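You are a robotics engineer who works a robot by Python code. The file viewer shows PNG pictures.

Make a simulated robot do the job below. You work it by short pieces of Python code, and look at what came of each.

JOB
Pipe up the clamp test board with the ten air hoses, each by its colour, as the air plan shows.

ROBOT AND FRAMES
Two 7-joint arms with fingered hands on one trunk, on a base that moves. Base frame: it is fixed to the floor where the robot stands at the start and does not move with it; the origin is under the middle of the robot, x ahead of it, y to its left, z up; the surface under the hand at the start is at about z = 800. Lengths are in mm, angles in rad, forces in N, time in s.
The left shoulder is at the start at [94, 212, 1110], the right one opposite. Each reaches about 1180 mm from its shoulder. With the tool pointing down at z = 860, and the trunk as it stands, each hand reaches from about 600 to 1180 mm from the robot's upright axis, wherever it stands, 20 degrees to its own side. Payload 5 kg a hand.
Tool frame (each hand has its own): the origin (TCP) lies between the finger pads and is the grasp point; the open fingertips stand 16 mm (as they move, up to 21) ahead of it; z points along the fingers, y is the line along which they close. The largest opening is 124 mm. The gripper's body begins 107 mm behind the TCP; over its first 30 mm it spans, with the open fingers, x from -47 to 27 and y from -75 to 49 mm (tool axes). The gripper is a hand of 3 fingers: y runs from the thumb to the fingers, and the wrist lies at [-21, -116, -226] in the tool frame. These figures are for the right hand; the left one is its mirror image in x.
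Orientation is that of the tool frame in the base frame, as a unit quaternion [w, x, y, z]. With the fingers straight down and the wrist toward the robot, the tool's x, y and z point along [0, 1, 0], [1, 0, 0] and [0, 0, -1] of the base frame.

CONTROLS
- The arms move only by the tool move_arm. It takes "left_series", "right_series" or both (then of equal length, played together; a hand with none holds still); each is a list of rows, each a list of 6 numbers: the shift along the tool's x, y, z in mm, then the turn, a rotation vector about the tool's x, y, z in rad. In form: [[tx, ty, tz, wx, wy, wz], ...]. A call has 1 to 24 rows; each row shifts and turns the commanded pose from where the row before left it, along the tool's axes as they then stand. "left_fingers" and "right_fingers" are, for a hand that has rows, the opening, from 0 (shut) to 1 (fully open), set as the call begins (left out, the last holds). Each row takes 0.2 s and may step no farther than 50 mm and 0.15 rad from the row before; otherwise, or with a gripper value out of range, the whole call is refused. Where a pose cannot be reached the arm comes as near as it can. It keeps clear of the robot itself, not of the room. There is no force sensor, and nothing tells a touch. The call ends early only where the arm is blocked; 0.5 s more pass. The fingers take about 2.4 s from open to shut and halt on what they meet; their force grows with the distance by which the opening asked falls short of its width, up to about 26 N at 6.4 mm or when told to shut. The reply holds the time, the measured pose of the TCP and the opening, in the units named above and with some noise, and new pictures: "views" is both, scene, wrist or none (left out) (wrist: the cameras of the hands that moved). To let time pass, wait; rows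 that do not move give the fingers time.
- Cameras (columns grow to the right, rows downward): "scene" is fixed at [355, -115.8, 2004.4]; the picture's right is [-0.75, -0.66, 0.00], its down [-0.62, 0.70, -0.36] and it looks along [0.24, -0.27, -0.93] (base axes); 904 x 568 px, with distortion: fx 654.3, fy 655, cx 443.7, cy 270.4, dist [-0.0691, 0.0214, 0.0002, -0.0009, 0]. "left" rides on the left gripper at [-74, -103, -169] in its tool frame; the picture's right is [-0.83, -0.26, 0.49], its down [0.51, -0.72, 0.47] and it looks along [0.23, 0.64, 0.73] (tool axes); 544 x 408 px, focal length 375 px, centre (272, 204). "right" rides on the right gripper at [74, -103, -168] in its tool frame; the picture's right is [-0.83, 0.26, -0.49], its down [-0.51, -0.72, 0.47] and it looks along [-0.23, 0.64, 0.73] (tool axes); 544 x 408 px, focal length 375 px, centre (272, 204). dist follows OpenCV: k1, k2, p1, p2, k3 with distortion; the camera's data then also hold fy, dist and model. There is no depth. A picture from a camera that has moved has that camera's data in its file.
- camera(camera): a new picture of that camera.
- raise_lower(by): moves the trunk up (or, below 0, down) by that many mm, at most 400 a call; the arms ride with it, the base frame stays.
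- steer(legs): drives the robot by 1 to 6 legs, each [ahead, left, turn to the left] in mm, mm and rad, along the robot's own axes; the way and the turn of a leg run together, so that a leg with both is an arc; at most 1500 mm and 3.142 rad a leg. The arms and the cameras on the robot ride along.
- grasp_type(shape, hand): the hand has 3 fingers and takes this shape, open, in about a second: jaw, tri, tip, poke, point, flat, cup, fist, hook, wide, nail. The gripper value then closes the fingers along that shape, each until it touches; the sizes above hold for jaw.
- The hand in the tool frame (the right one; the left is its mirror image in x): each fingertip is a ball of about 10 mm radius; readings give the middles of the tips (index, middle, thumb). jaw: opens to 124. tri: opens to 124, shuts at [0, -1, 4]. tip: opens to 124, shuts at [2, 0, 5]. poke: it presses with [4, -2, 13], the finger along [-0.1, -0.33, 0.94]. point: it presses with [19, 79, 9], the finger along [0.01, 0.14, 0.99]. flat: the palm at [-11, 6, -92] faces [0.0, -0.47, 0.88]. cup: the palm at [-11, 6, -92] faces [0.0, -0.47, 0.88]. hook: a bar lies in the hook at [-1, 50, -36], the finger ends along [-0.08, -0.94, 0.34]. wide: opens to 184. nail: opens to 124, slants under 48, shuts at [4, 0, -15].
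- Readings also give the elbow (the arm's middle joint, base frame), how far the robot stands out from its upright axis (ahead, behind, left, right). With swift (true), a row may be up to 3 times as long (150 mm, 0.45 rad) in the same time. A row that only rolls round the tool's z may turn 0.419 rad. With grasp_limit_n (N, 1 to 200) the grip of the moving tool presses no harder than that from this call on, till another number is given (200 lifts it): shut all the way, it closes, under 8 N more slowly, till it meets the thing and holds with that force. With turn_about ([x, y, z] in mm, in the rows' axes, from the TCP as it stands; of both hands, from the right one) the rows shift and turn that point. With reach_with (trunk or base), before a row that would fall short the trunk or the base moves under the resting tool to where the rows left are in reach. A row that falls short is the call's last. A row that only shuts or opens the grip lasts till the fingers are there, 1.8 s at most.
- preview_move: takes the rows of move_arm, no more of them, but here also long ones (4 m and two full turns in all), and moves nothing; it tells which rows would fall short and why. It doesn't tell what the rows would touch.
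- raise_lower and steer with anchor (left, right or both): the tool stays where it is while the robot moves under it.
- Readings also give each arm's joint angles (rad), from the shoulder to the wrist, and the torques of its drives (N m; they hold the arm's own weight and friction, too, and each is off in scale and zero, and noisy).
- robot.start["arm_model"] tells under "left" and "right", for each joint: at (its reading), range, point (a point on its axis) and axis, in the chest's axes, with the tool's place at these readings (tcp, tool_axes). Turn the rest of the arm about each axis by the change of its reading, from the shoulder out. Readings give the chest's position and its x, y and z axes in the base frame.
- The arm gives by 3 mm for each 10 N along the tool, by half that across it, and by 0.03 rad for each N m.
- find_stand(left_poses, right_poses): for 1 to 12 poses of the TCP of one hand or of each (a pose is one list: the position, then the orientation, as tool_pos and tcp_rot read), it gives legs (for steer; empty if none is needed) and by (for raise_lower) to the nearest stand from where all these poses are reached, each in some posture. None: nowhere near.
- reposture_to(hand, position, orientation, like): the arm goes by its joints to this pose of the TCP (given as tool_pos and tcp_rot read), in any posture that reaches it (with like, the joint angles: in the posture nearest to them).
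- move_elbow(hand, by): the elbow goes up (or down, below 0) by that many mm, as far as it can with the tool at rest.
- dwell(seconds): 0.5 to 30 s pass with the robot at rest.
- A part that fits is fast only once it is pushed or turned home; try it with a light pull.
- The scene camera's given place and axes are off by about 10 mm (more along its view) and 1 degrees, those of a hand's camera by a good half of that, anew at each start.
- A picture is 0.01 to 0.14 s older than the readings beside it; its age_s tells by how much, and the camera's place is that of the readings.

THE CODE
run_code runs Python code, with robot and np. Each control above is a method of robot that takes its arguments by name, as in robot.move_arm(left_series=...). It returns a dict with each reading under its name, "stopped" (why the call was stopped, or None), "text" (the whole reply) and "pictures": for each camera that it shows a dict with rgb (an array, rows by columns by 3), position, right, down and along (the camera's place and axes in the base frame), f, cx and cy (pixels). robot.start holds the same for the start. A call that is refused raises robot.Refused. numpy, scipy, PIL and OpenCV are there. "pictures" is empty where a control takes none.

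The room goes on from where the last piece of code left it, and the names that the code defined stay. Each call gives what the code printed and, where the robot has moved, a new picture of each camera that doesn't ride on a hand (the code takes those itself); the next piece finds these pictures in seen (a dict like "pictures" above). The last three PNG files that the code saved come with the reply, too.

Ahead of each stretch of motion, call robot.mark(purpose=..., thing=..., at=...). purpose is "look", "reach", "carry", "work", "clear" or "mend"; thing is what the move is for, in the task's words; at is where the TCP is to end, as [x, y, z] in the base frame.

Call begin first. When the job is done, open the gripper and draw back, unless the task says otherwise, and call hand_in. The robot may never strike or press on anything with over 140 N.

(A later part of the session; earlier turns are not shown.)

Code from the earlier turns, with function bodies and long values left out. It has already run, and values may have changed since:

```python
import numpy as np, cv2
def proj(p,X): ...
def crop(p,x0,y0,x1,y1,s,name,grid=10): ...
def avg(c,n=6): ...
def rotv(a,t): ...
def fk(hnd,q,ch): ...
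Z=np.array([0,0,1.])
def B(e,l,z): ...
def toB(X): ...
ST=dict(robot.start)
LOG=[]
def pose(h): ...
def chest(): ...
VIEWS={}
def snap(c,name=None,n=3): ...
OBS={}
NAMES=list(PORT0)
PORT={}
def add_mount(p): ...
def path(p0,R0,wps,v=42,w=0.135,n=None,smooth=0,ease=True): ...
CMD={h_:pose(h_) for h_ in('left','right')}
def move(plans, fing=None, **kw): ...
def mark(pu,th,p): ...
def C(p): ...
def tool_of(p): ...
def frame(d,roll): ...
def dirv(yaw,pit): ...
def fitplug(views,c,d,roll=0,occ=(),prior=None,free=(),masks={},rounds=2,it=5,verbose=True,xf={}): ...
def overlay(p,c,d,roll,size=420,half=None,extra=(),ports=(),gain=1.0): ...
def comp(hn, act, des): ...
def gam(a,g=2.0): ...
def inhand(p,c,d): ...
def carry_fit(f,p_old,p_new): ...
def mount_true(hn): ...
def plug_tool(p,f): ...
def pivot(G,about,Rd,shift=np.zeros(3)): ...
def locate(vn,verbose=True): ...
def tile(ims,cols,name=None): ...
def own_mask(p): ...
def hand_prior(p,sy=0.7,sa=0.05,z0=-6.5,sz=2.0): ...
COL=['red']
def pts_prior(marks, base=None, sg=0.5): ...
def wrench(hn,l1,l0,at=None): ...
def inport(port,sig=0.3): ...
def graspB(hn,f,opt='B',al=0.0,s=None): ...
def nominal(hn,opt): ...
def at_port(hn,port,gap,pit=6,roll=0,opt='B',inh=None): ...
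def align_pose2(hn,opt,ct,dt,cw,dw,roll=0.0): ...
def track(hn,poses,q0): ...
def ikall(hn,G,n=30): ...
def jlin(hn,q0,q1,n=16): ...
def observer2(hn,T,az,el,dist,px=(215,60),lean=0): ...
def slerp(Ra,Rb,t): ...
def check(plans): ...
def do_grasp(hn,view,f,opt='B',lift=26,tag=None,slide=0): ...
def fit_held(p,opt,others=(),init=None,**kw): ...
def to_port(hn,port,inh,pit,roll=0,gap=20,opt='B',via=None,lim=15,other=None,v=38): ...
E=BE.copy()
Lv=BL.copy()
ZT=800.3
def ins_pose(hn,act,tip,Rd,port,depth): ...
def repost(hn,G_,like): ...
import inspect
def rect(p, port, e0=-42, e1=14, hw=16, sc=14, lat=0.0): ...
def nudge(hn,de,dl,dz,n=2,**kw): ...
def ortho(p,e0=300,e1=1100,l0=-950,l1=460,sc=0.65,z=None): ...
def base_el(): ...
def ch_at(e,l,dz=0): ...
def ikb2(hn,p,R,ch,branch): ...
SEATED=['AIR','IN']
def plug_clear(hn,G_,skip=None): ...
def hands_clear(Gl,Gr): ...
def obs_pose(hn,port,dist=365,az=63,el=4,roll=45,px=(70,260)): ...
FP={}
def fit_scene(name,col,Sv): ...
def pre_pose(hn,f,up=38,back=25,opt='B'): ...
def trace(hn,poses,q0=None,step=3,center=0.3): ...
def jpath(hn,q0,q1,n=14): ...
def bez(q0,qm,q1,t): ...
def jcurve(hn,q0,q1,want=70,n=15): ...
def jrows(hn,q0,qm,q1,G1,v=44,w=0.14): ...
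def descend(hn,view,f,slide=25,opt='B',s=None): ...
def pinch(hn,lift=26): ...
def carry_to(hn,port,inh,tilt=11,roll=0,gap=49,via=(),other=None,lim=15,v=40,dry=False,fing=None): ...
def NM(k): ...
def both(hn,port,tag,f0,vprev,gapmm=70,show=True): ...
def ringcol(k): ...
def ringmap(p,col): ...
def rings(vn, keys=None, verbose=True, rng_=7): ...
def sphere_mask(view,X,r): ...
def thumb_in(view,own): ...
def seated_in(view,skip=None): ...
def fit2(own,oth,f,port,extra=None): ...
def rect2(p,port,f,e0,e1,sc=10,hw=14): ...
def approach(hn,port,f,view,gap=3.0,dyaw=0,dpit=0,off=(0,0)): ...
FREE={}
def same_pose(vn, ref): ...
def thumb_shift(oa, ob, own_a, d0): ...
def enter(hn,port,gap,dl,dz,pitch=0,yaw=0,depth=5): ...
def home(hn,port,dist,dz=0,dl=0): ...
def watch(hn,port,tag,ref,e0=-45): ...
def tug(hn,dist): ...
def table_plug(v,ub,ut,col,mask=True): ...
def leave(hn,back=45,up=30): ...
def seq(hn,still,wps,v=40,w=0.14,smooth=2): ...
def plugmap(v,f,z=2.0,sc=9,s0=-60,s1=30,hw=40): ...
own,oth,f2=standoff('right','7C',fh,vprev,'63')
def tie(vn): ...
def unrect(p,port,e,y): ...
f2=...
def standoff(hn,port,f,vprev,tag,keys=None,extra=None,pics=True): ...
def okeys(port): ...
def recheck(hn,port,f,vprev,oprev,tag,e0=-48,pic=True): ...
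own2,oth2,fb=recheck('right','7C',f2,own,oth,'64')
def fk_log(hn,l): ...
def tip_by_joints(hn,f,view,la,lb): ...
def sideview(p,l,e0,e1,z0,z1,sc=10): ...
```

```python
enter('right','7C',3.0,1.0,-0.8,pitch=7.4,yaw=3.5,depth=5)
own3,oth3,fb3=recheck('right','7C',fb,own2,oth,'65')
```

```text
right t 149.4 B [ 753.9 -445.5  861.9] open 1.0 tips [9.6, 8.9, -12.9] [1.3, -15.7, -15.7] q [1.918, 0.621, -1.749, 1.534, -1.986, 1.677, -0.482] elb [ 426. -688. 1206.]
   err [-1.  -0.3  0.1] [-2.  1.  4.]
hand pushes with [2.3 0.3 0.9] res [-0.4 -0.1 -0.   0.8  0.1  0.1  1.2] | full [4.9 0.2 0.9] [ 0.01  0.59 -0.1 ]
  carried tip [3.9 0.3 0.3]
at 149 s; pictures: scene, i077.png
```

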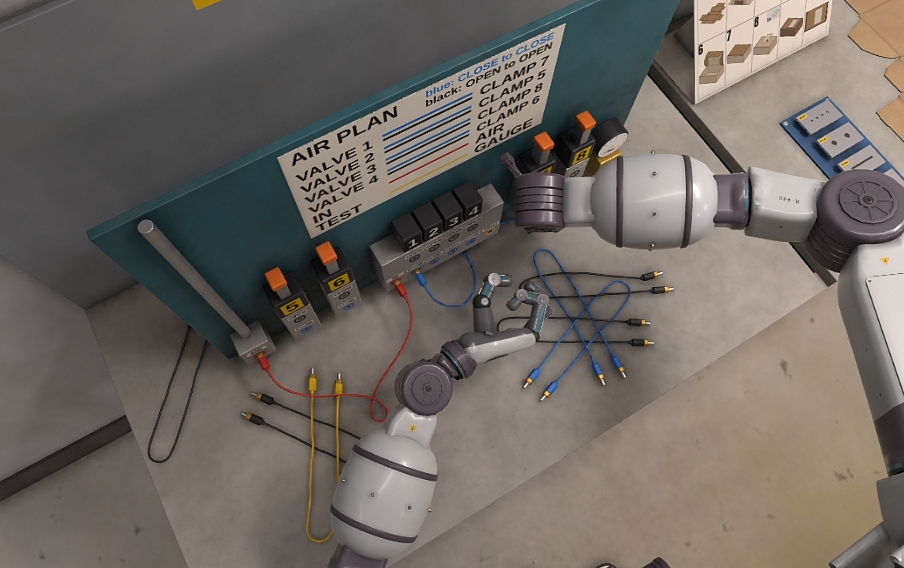

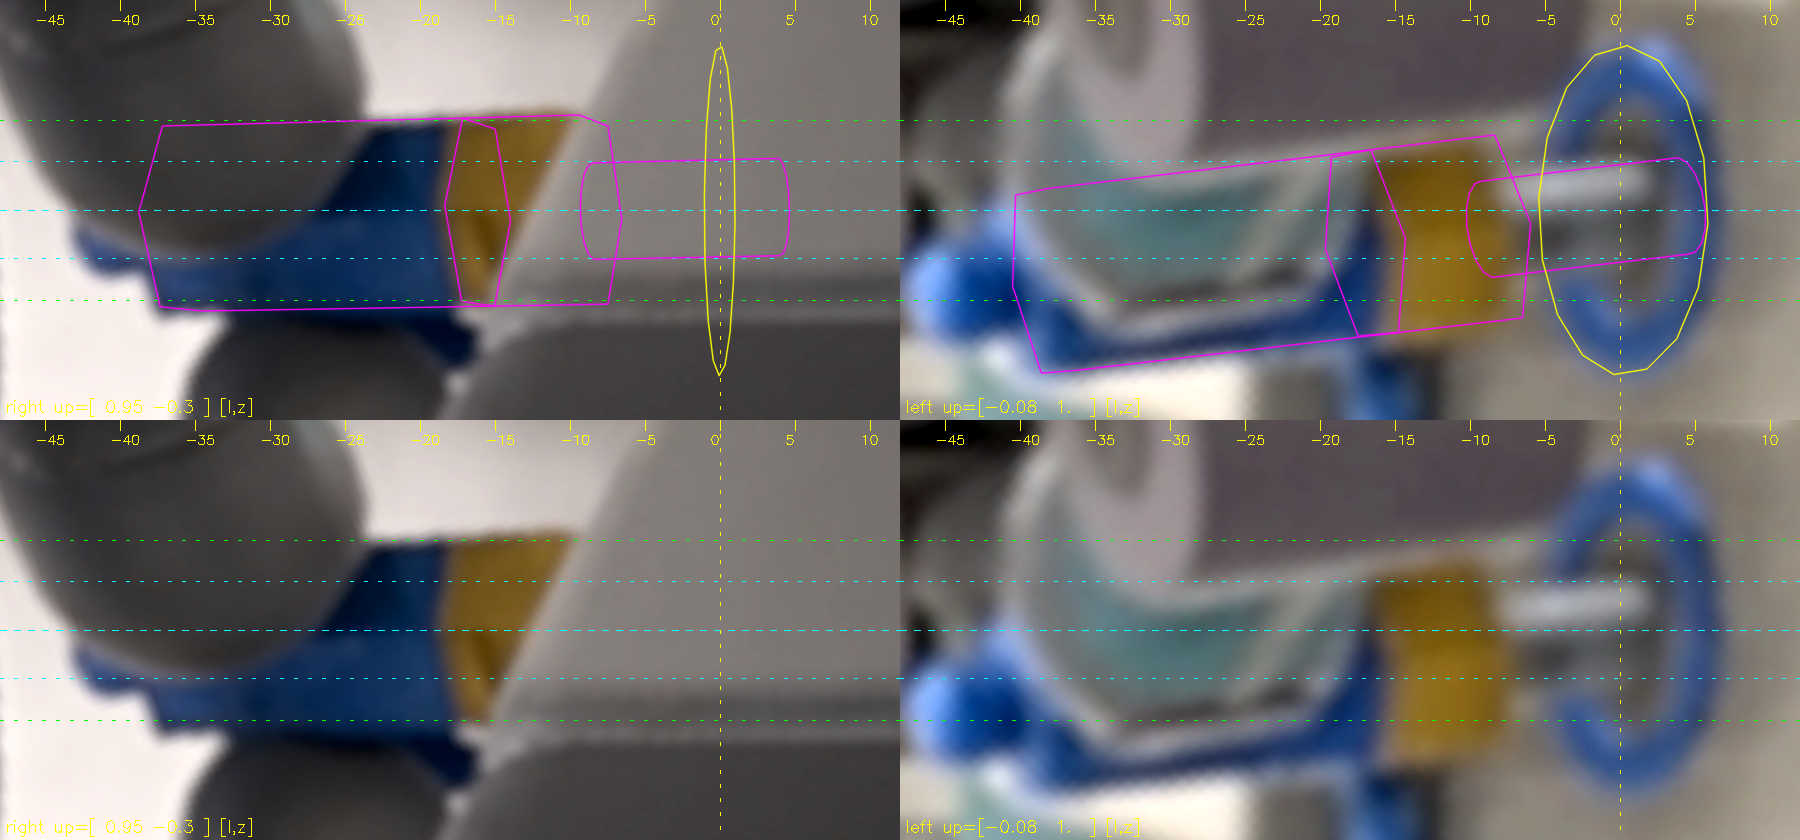

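```python
def home(hn,port,dist,dz=0,dl=0,lean=0):
    p,R=CMD[hn];n=max(1,int(np.ceil(dist/3.6)));piv=p+R@np.array([4.0*(1 if hn=='right' else -1),-2,-11]);rows=[]
    for t in np.arange(1,n+1)/n:
        a=min(1,t*1.6);rows.append(pivot((p,R),piv,rotv(-Lv,np.radians(lean*a)),E*dist*t+(Z*dz+Lv*dl)*a))
    move({hn:rows});wrench(hn,LOG[-1],FREE[hn]);print('  camera e',toB(pose(hn)[0]+pose(hn)[1]@mount_true(hn)[0])[0].round(1))
def watch(hn,port,tag,ref,e0=-45):
    ot='right' if hn=='left' else 'left';b=ot[0].upper()+tag;oth=snap(ot,b,n=4)
    for k in('position','right','down','along','dv'): oth[k]=ref[k].copy()
    return rect(oth,port,e0,12,14,15)
home('right','7C',15.5,dz=4.2,dl=1.5,lean=3)
w1=watch('right','7C','66',oth);tile([w1],1)
```

```text
right t 150.8 B [ 767.  -444.9  865.6] open 1.0 tips [9.6, 8.9, -12.9] [-0.1, -15.6, -15.7] q [1.92, 0.614, -1.749, 1.525, -2.019, 1.656, -0.461] elb [ 427. -685. 1206.]
   err [-3.9 -1.2 -0.3] [-4.  3. -5.]
hand pushes with [13.   3.4  2.5] res [-0.3  1.   0.5  0.6  0.2 -0.3  0.4] | full [16.9  5.9  1.4] [-0.74  0.82 -0.42]
  camera e 810.8
at 151 s; pictures: scene, i078.png
```

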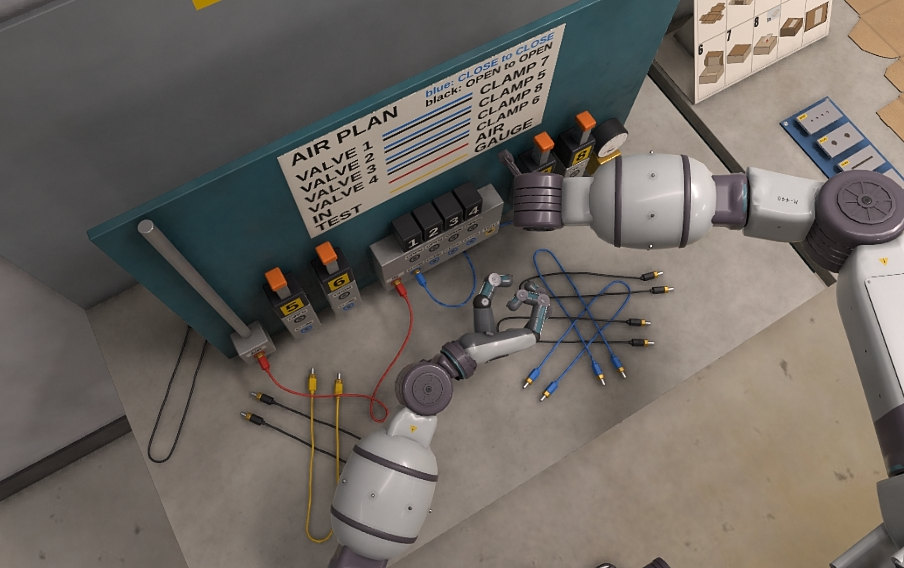

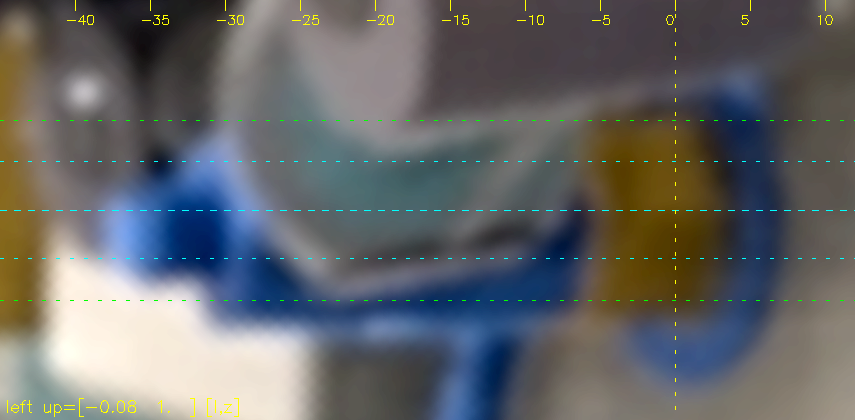

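```python
home('right','7C',2.0);w2=watch('right','7C','67',oth)
tug('right',10.5);w3=watch('right','7C','68',oth)
S=snap('scene','S68',n=4)
tile([w2,w3],2)
```

```text
right t 151.2 B [ 768.3 -443.8  866.1] open 1.0 tips [9.6, 8.9, -12.9] [-0.1, -15.6, -15.7] q [1.918, 0.611, -1.749, 1.518, -2.019, 1.655, -0.463] elb [ 428. -687. 1207.]
   err [-4.7 -0.1  0.2] [-4.  3. -5.]
hand pushes with [16.7  3.2  0.8] res [-0.5  1.   0.4  1.1 -0.2 -0.2  0.3] | full [22.4  5.9 -0.4] [-0.73  1.31 -0.63]
  camera e 812.1
right t 152.2 B [ 765.2 -443.8  865. ] open 1.1 tips [9.6, 8.9, -12.9] [1.6, -16.0, -15.7] q [1.925, 0.618, -1.761, 1.538, -2.014, 1.651, -0.45] elb [ 427. -686. 1212.]
   err [ 2.7 -0.1 -0.9] [-4.  3. -4.]
hand pushes with [-6.2  0.5  3.2] res [-0.3  0.3 -0.   0.8 -0.3 -0.   0.1] | full [-2.8  1.5  2.8] [-0.22  0.81 -0.35]
at 152 s; pictures: scene, i079.png
```

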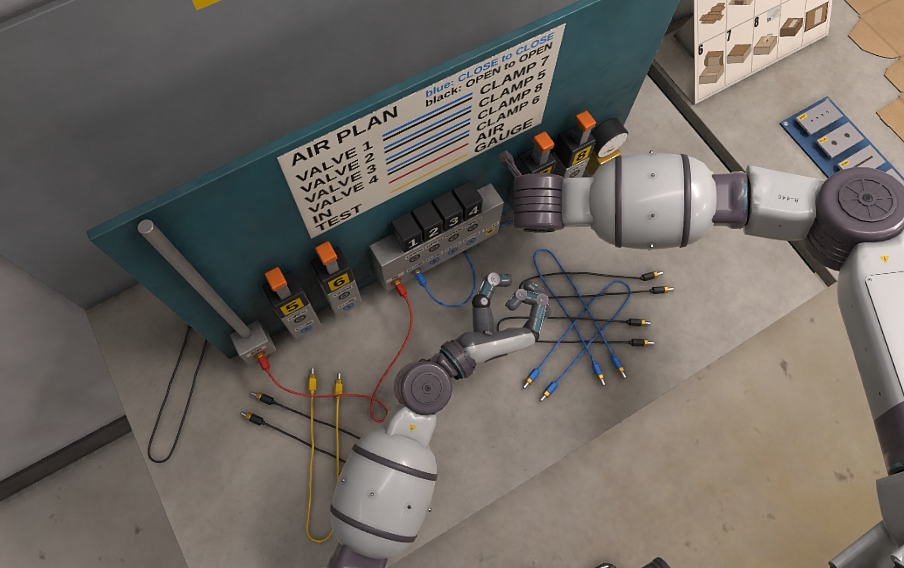

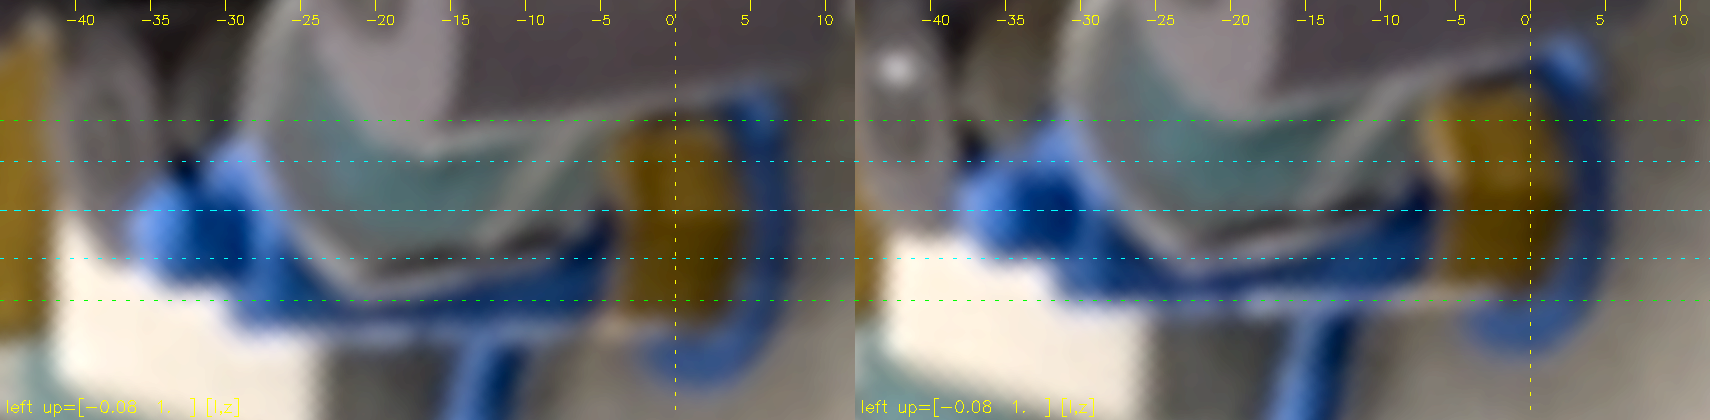

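```python
SEATED.append('7C')
S=snap('scene','S68',n=10)
FP['b1a']=table_plug(S,(533.5,375),(523,387),'blue');FP['b1b']=table_plug(S,(551.5,387),(540,400),'blue')
tile([gam(ortho(S,400,800,-700,-200,2.2),1.2),gam(ortho(VIEWS['R47'],400,800,-700,-200,1.5),1.2),gam(ortho(VIEWS['R57'],400,800,-700,-200,1.5),1.2),gam(ortho(VIEWS['L63'],400,800,-700,-200,1.5),1.2)],2)
```

```text
fit c [ 516.2 -264.1  806.4] yaw/pitch/roll [110.4  -0.    0.3]  sd [0.3 0.3 0.1 0.7 0.3 2.4] rms 0.65
fit c [ 480.  -278.3  806.4] yaw/pitch/roll [106.9  -0.    0.1]  sd [0.3 0.3 0.1 0.8 0.3 2.4] rms 0.64
at 152 s; pictures: i080.png
```

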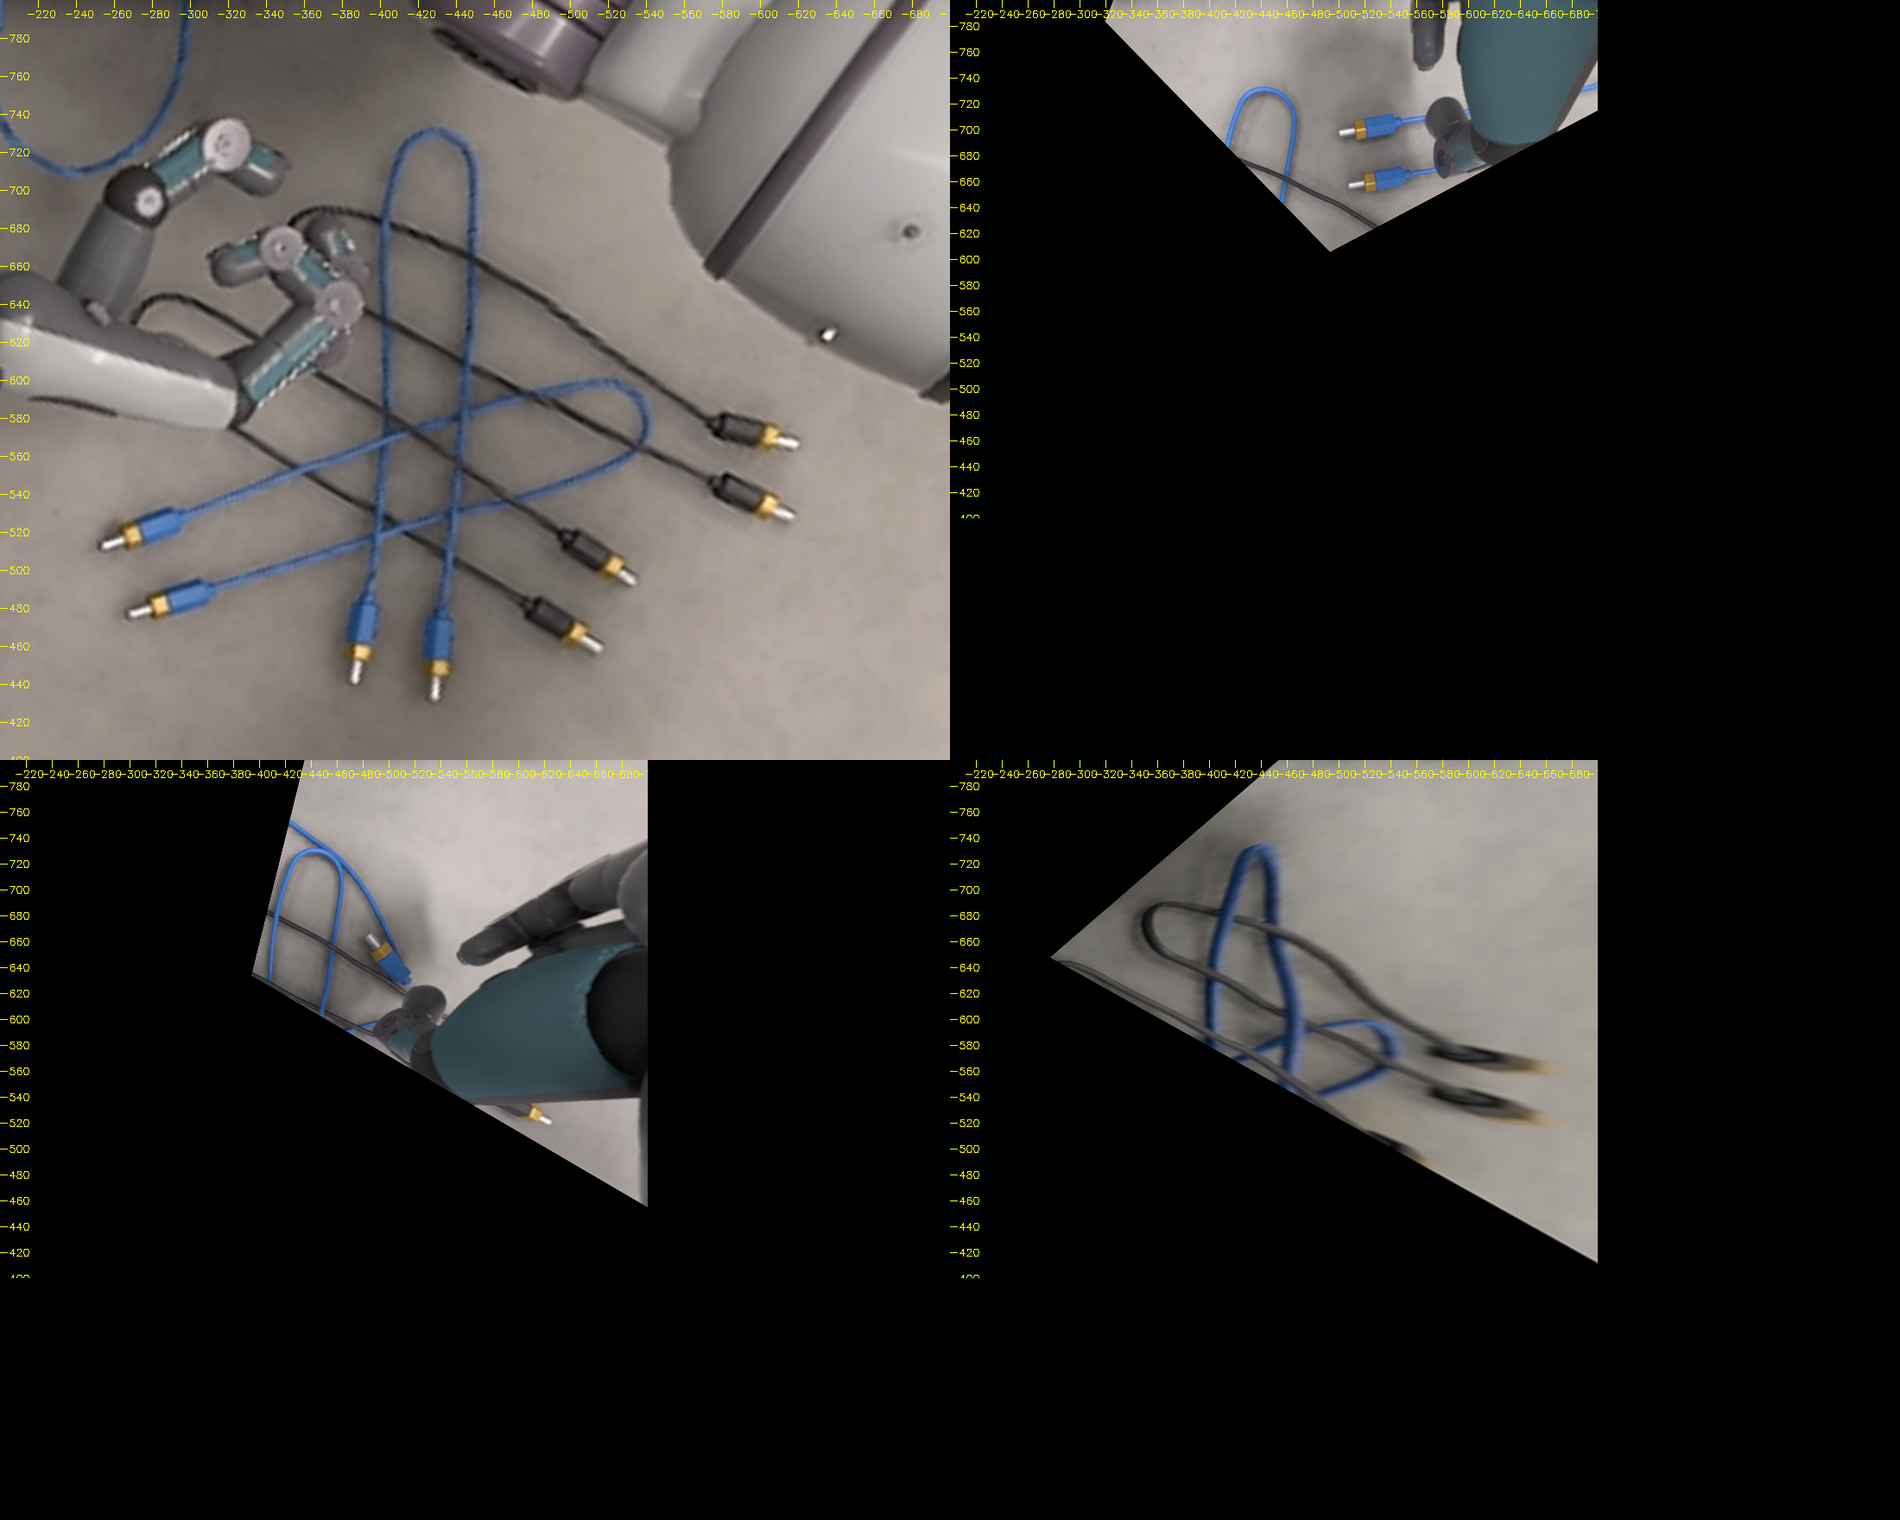

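```python
GP=pre_pose('right',FP['b1a']);still,wps=leave('right');R0=CMD['right'][1]
pr=seq('right',still,wps+[(B(590,-400,900),slerp(R0,GP[1],0.6)),(GP[0]+Z*25,GP[1]),GP])
GO=obs_pose('left','2C');pl=[CMD['left']]*2+path(*CMD['left'],[GO],v=30)
print(len(pr),len(pl));ok=check({'left':pl,'right':pr});trace('right',pr,step=6)
```

```text
22 11
left: n 11 board 110@9 table 81@10 | right: n 22 board 7@0 table 36@21 | hands 83@0 | every row is in reach | every row is in reach
   0 [ 2.01  0.61 -1.89  1.55 -1.94  1.58 -0.42] err 0.0 mg 0.43 elb [ 432. -684. 1240.] wr [ 707. -365. 1101.]
   6 [ 2.08  0.72 -1.91  1.83 -1.99  1.61 -0.45] err 0.0 mg 0.39 elb [ 402. -729. 1268.] wr [ 622. -368. 1136.]
   12 [ 1.95  0.89 -1.8   2.16 -2.37  1.51 -1.04] err 0.0 mg 0.35 elb [ 346. -790. 1225.] wr [ 496. -386. 1126.]
   18 [ 1.69  0.93 -1.62  2.27 -2.56  1.26 -1.75] err 0.0 mg 0.24 elb [ 316. -803. 1153.] wr [ 439. -381. 1092.]
   21 [ 1.59  0.91 -1.59  2.25 -2.6   1.15 -1.97] err 0.0 mg 0.27 elb [ 313. -794. 1120.] wr [ 433. -373. 1057.]
at 152 s; pictures: scene
```

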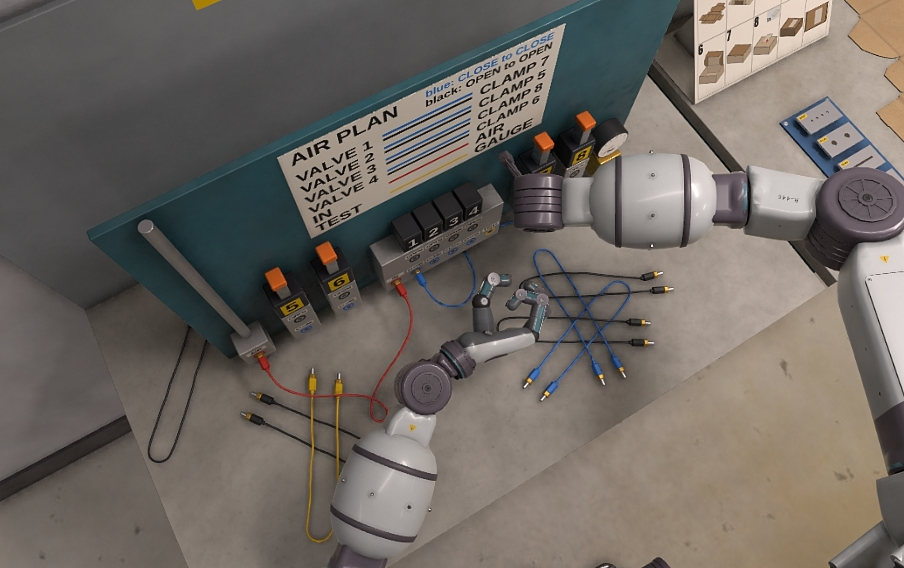

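```python
mark('reach','second blue hose, first plug',GP[0]-Z*38)
move({'left':pl,'right':pr},{'right':0.18})
def over(hn,f,tag,col):
    COL[0]=col;v=snap(hn,hn[0].upper()+tag,n=5);add_mount(v)
    fa=fitplug([v],*f,prior=lambda c,d,ro:[(c[2]-ZT-6.1)/0.2,d[2]/0.01],masks={hn:own_mask(v)},rounds=3)
    tile([gam(crop(v,0,0,544,408,2,None,20),1.2),plugmap(v,fa,4.0,sc=7,s0=-80,s1=35,hw=58)],2);return v,fa
pR,fa=over('right',FP['b1a'],'69','blue')
```

```text
left t 157.1 B [656.9 -93.  975.6] open 20.3 tips [-5.8, 20.1, -13.0] [-2.5, -20.7, -15.6] q [0.871, 0.888, -0.59, 1.773, -0.689, 0.894, -0.169] elb [173. 342. 979.]
   err [-1.3  0.6  0.5] [7. 4. 5.]
right t 157.1 B [ 535.2 -310.5  832.2] open 23.0 tips [5.0, 21.8, -13.6] [3.1, -21.2, -16.5] q [2.03, 0.817, -2.101, 2.238, -2.615, 0.991, -1.658] elb [ 368. -768. 1243.]
   err [0.6 1.7 1. ] [-5.  3. -3.]
fit c [ 517.8 -261.9  806.7] yaw/pitch/roll [109.4  -1.7  -9.2]  sd [0.1 0.1 0.2 0.3 0.4 1.1] rms 0.69
at 157 s; pictures: scene, i081.png
```

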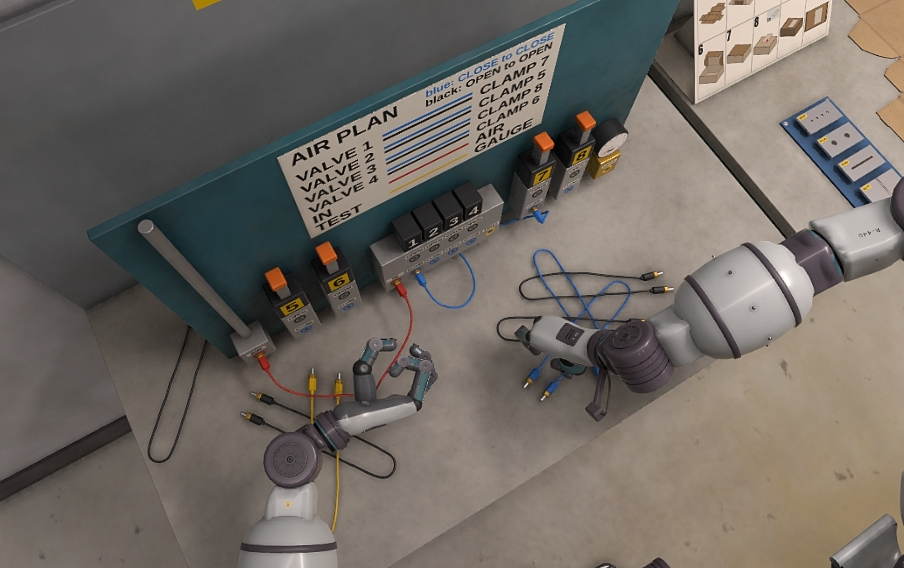

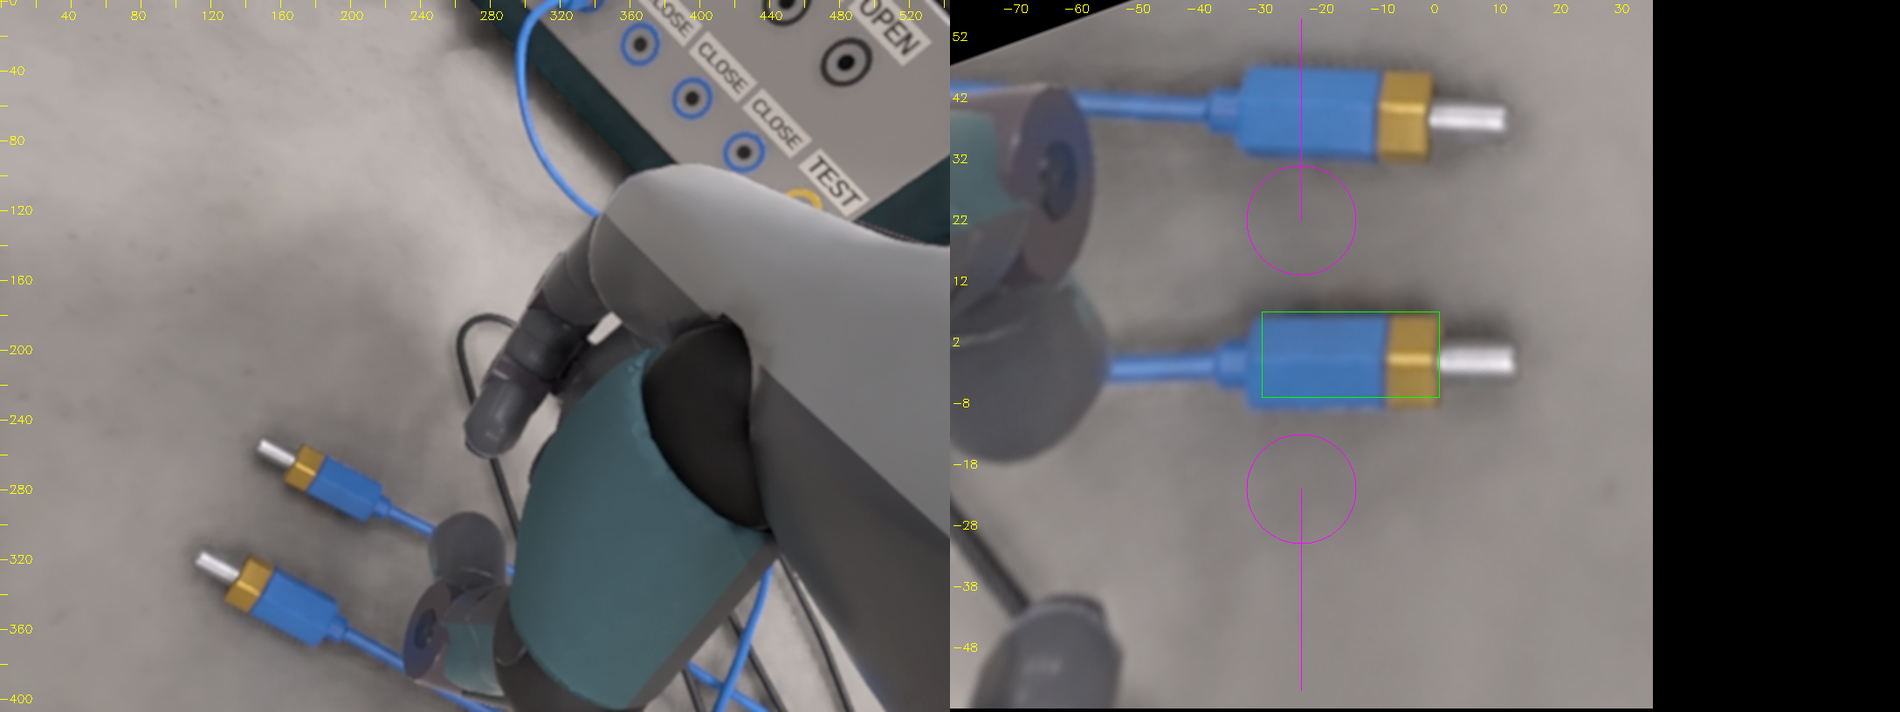

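```python
ZG={'right':793.4,'left':793.0}
def descend(hn,view,f,slide=25,opt='B',s=None,side=0):
    G_=graspB(hn,f,opt,s=s);g=comp(hn,tool_of(view),G_);l0=LOG[-1];dh=dirv(np.arctan2(f[1][1],f[1][0]),0);g=(np.r_[g[0][:2],ZG[hn]]+np.cross(Z,dh)*side,g[1])
    p,R=CMD[hn];n=max(1,int(round((p[2]-g[0][2]-9)/16)));a=(g[0]+Z*9-dh*slide,g[1])
    rows=path(p,R,[a],n=n,ease=False)
    if slide: rows+=[(g[0]+Z*3-dh*slide,g[1]),(g[0]+Z*1.7-dh*slide*.72,g[1]),(g[0]+Z*1.6-dh*slide*.38,g[1]),(g[0]+Z*1.2-dh*2,g[1]),g]
    else: rows+=[(g[0]+Z*3,g[1]),g]
    move({hn:rows});print('  down z',round(ST[hn+'_tool_pos'][2],1));return ST[hn+'_tool_pos'][2]<797.3
def pinch(hn,tag,lift=34):
    move({hn:[CMD[hn]]*8},{hn:0},grasp_limit_n=9);t=ST[hn+'_fingertips'];w=t[0][1]-t[2][1];print('  tips apart',round(w,1))
    ok=26<w<31.5
    if ok:
        p,R=CMD[hn];move({hn:[(p+Z*z,R) for z in(4,11,19,27,lift)]})
    v=snap(hn,hn[0].upper()+tag,n=5);add_mount(v);fh=fit_held(v,'B')
    x0=130 if hn=='right' else 174
    tile([gam(crop(v,x0,190,x0+240,408,3,None,10),1.3),overlay(v,*fh,size=660,half=40,gain=1.3)],2);return v,fh
if descend('right',pR,fa): pR,fh=pinch('right','70')
```

```text
right t 158.8 B [ 526.3 -288.1  795.5] open 22.4 tips [5.0, 21.8, -13.6] [2.3, -22.4, -16.4] q [1.944, 0.757, -2.094, 2.206, -2.704, 1.023, -1.585] elb [ 384. -747. 1215.]
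   err [ 0.5 -0.1  2.1] [-1.  2.  4.]
  down z 795.5
right t 161.3 B [ 526.2 -287.8  795.1] open 9.0 tips [5.7, 12.7, -14.6] [2.6, -17.1, -15.3] q [1.943, 0.756, -2.094, 2.206, -2.705, 1.025, -1.583] elb [ 382. -745. 1211.]
   err [0.4 0.2 1.7] [ 0. -0.  4.]
  tips apart 29.8
right t 162.8 B [ 527.4 -288.4  829.1] open 6.6 tips [5.5, 11.5, -14.7] [2.9, -15.8, -16.4] q [1.993, 0.773, -2.073, 2.243, -2.639, 1.042, -1.611] elb [ 380. -751. 1232.]
   err [ 1.7 -0.4  1.7] [-1. -2.  4.]
fit c [ 517.9 -263.1  835.4] yaw/pitch/roll [113.2  -5.2  54.5]  sd [0.3 0.2 0.5 0.7 1.  1.3] rms 0.95
  tool: c [27.3 -1.1 -6. ] d [ 0.99 -0.06  0.09] | index [-11.2   6.6 -23.3] thumb [ 16.2   8.1 -24.4]
at 163 s; pictures: scene, i082.png
```

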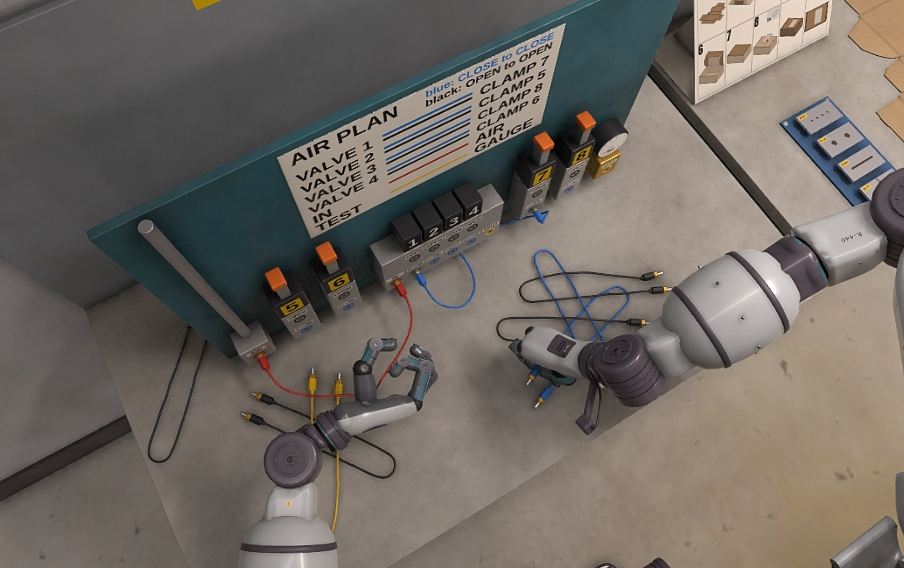

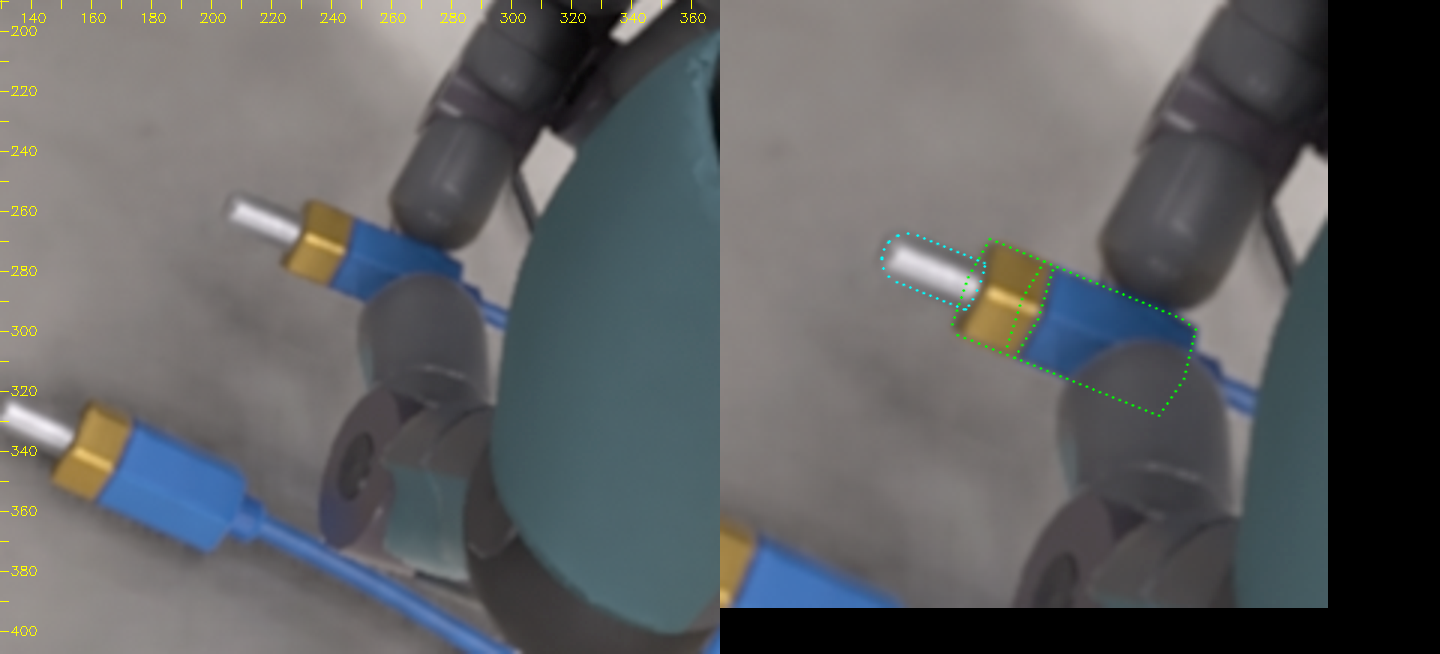

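```python
inh=plug_tool(pR,fh);vprev=pR;p,R=CMD['right']
if carry_to('right','2C',inh,11,-14,via=lambda GI:[(B(560,-265,880),slerp(R,GI[1],0.35)),(GI[0]-E*75+Z*20,slerp(R,GI[1],0.85))]):
    own,oth,f2=standoff('right','2C',fh,vprev,'71')
```

```text
plug pitch 5.7 | seated board 9.6(#19,box0) table 66(#0) (np.float64(6.2), '1C', 11)
right: n 16 board 58@15 table 40@0 | hands 49@11 | every row is in reach
   0 [ 1.99  0.76 -2.05  2.25 -2.62  1.1  -1.54] err 0.0 mg 0.24 elb [ 385. -747. 1229.] wr [ 425. -339. 1060.]
   15 [ 1.77  0.32 -1.56  1.53 -2.07  1.83 -0.27] err 0.0 mg 0.18 elb [ 468. -558. 1145.] wr [ 655. -159. 1103.]
right t 166.5 B [ 714.7 -219.2  863.1] open 4.0 tips [5.9, 11.3, -14.4] [2.5, -14.8, -15.8] q [1.873, 0.319, -1.691, 1.529, -1.963, 1.74, -0.227] elb [ 479. -555. 1181.]
   err [ 0.4  0.  -0.3] [1. 3. 1.]
R71 TEST [-0.3  0.3] 0.20; 1O [-0.4  2.2] 0.53; 2C [-0.4  0.7] 0.34; 2O [-0.2  1.5] 0.50; 3C [-0.2  0.4] 0.33; 3O [-0.4  1.7] 0.47; 4C [-0.2  0.4] 0.27
R71 ['TEST', '1O', '2C', '2O', '3C', '3O', '4C'] dv [ 0.4 -0.9  0.4  3.2  0.8 -0.4] res 0.43
L71 1O [-0.4  0.3] 0.52; 2C [-1.3  1.3] 0.64; 2O [-0.4  0.4] 0.43; 3C [-0.6  0.2] 0.25; 3O [-0.4  0.4] 0.36
L71 ['1O', '2C', '2O', '3C', '3O'] dv [-0.4  0.7 -0.4  0.8 -0.6  0.3] res 0.81
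fit c [ 740.7 -218.5  873.1] yaw/pitch/roll [ 1.9  4.8 90.7]  sd [0.1 0.1 0.2 0.4 0.5 1.5] rms 0.96
  tip rel. port [-35.7   3.8  -1.2]
  tool: c [27.8 -2.8 -5.1] d [ 0.99 -0.09  0.11] | index [-13.3   3.7 -24. ] thumb [ 12.   11.1 -25.2]
at 166 s; pictures: scene, i083.png, i084.png
```

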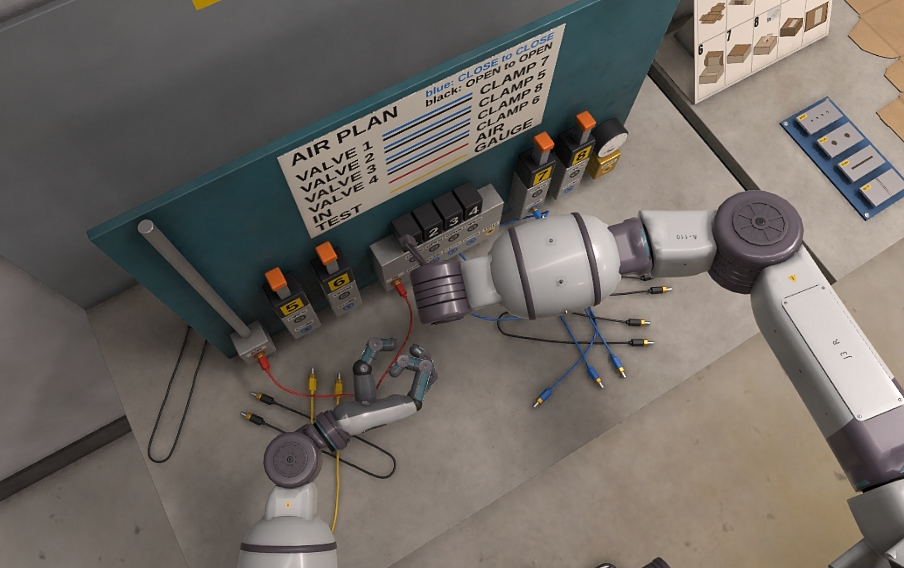

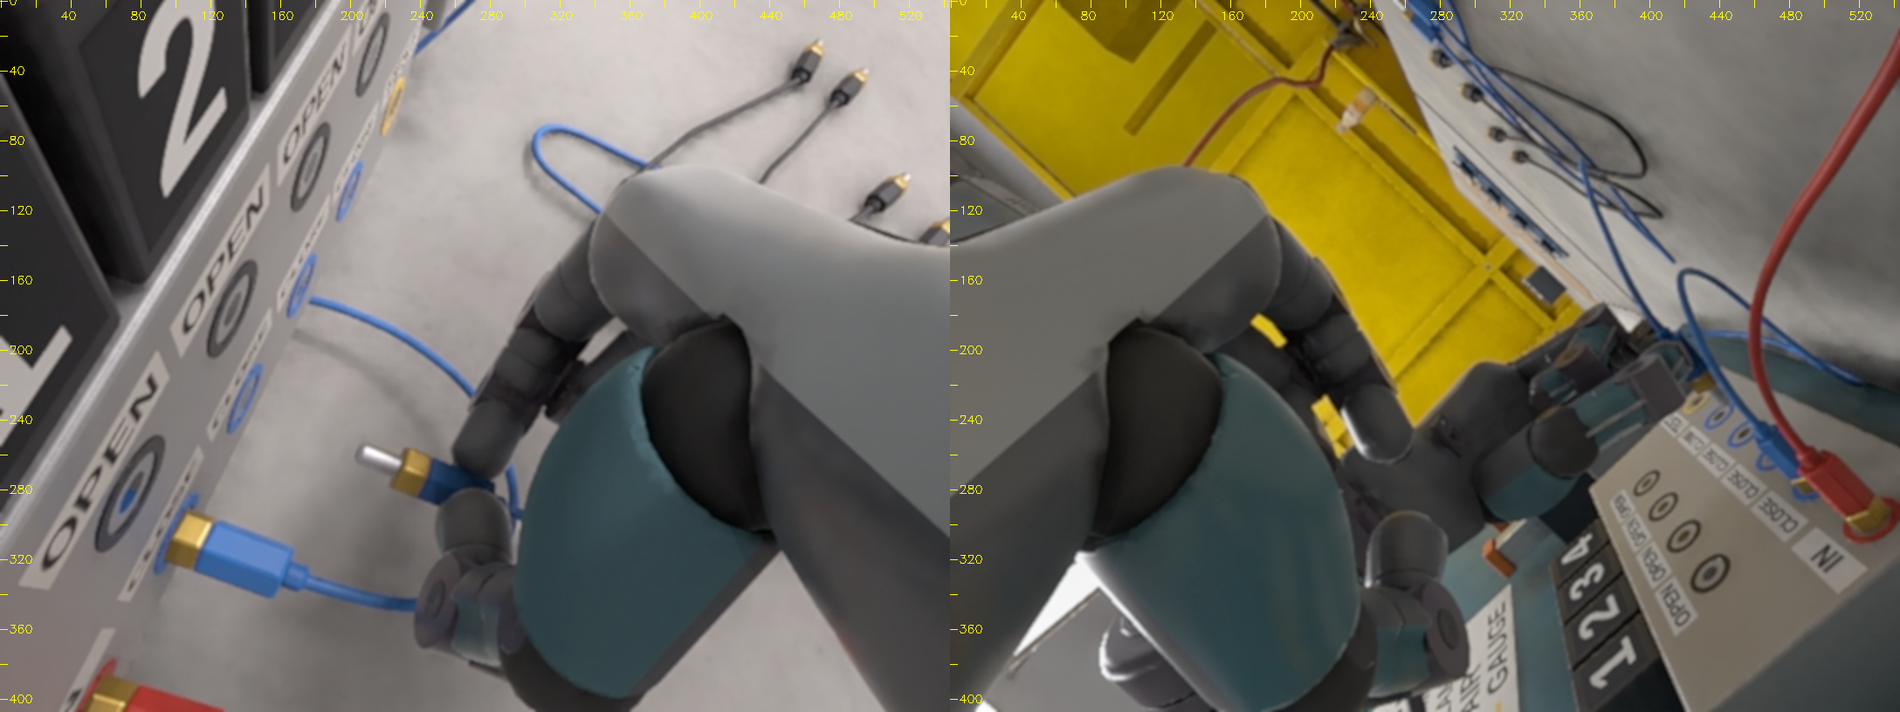

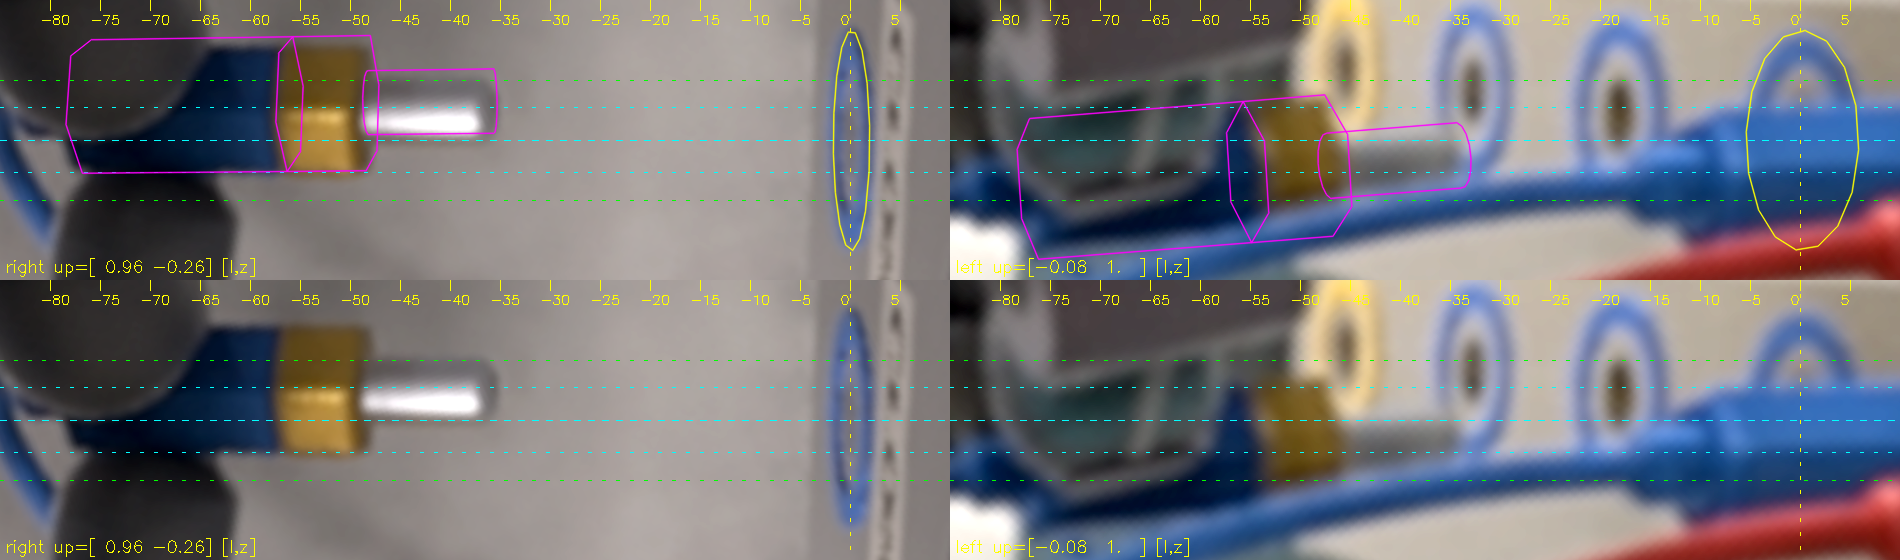

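```python
def seated_in(view,skip=None):
    X=[];r=[]
    for k in SEATED:
        if k==skip: continue
        for s in range(0,36,5): X.append(PORT[k]-E*s);r.append(8.5)
        for s in range(36,95,3): X.append(PORT[k]-E*s-Z*((s-33)**2/230));r.append(3.6+(s-36)*0.03)
    q=C(view);near=[i for i,x in enumerate(X) if True]
    return sphere_mask(view,X,r)
def seated_front(view,port):
    # only the plugs that stand between this camera and the port
    cl=(C(view)['position']-PORT[port])@Lv;keep=list(SEATED);SEATED[:]=[k for k in keep if 0<((PORT[k]-PORT[port])@Lv)/cl<1];m=seated_in(view) if SEATED else np.zeros((408,544),bool);SEATED[:]=keep;return m
def fit2(own,oth,f,port,extra=None,marks=()):
    m=thumb_in(oth,own)|own_mask(oth)|seated_front(oth,port)
    if extra is not None: m|=extra
    tR=tool_of(own)[1];F=frame(f[1],0);r0=np.arctan2(tR[:,1]@F[:,1],tR[:,1]@F[:,0])+np.radians(-4 if own['cam']=='right' else 4);r0=(r0+np.pi/6)%(np.pi/3)-np.pi/6
    base=hand_prior(own,sy=1.0,sa=0.15,z0=-9,sz=3);pr_=pts_prior(list(marks),base,sg=0.3)
    f=fitplug([own,oth],f[0],f[1],r0,prior=lambda c,d,ro:pr_(c,d,ro)+[(ro-r0)/0.02],masks={own['cam']:own_mask(own),oth['cam']:m},rounds=3)
    t=toB(f[0]+f[1]*12.7-PORT[port]);print('  tip rel. port',t.round(1),'r0',np.degrees(r0).round());inhand(own,*f[:2]);return f
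OBS.pop(('L71','2C'));locate('L71')
f2=fit2(own,oth,f2,'2C')
tile([rect2(own,'2C',f2,-85,10,19),rect2(oth,'2C',f2,-85,10,19)],1)
```

```text
L71 ['1O', '2O', '3C', '3O'] dv [-0.  -0.  -0.2  0.9 -0.7  0.2] res 0.09
fit c [ 740.8 -218.9  873.5] yaw/pitch/roll [ 2.4  4.8 11.4]  sd [0.1 0.1 0.3 0.4 0.6 0.9] rms 0.78
  tip rel. port [-35.6   3.4  -0.8] r0 10.0
  tool: c [28.  -2.4 -5.5] d [ 0.99 -0.1   0.11] | index [-12.6   3.4 -24.2] thumb [ 12.7  10.8 -25.2]
at 166 s; pictures: i085.png
```

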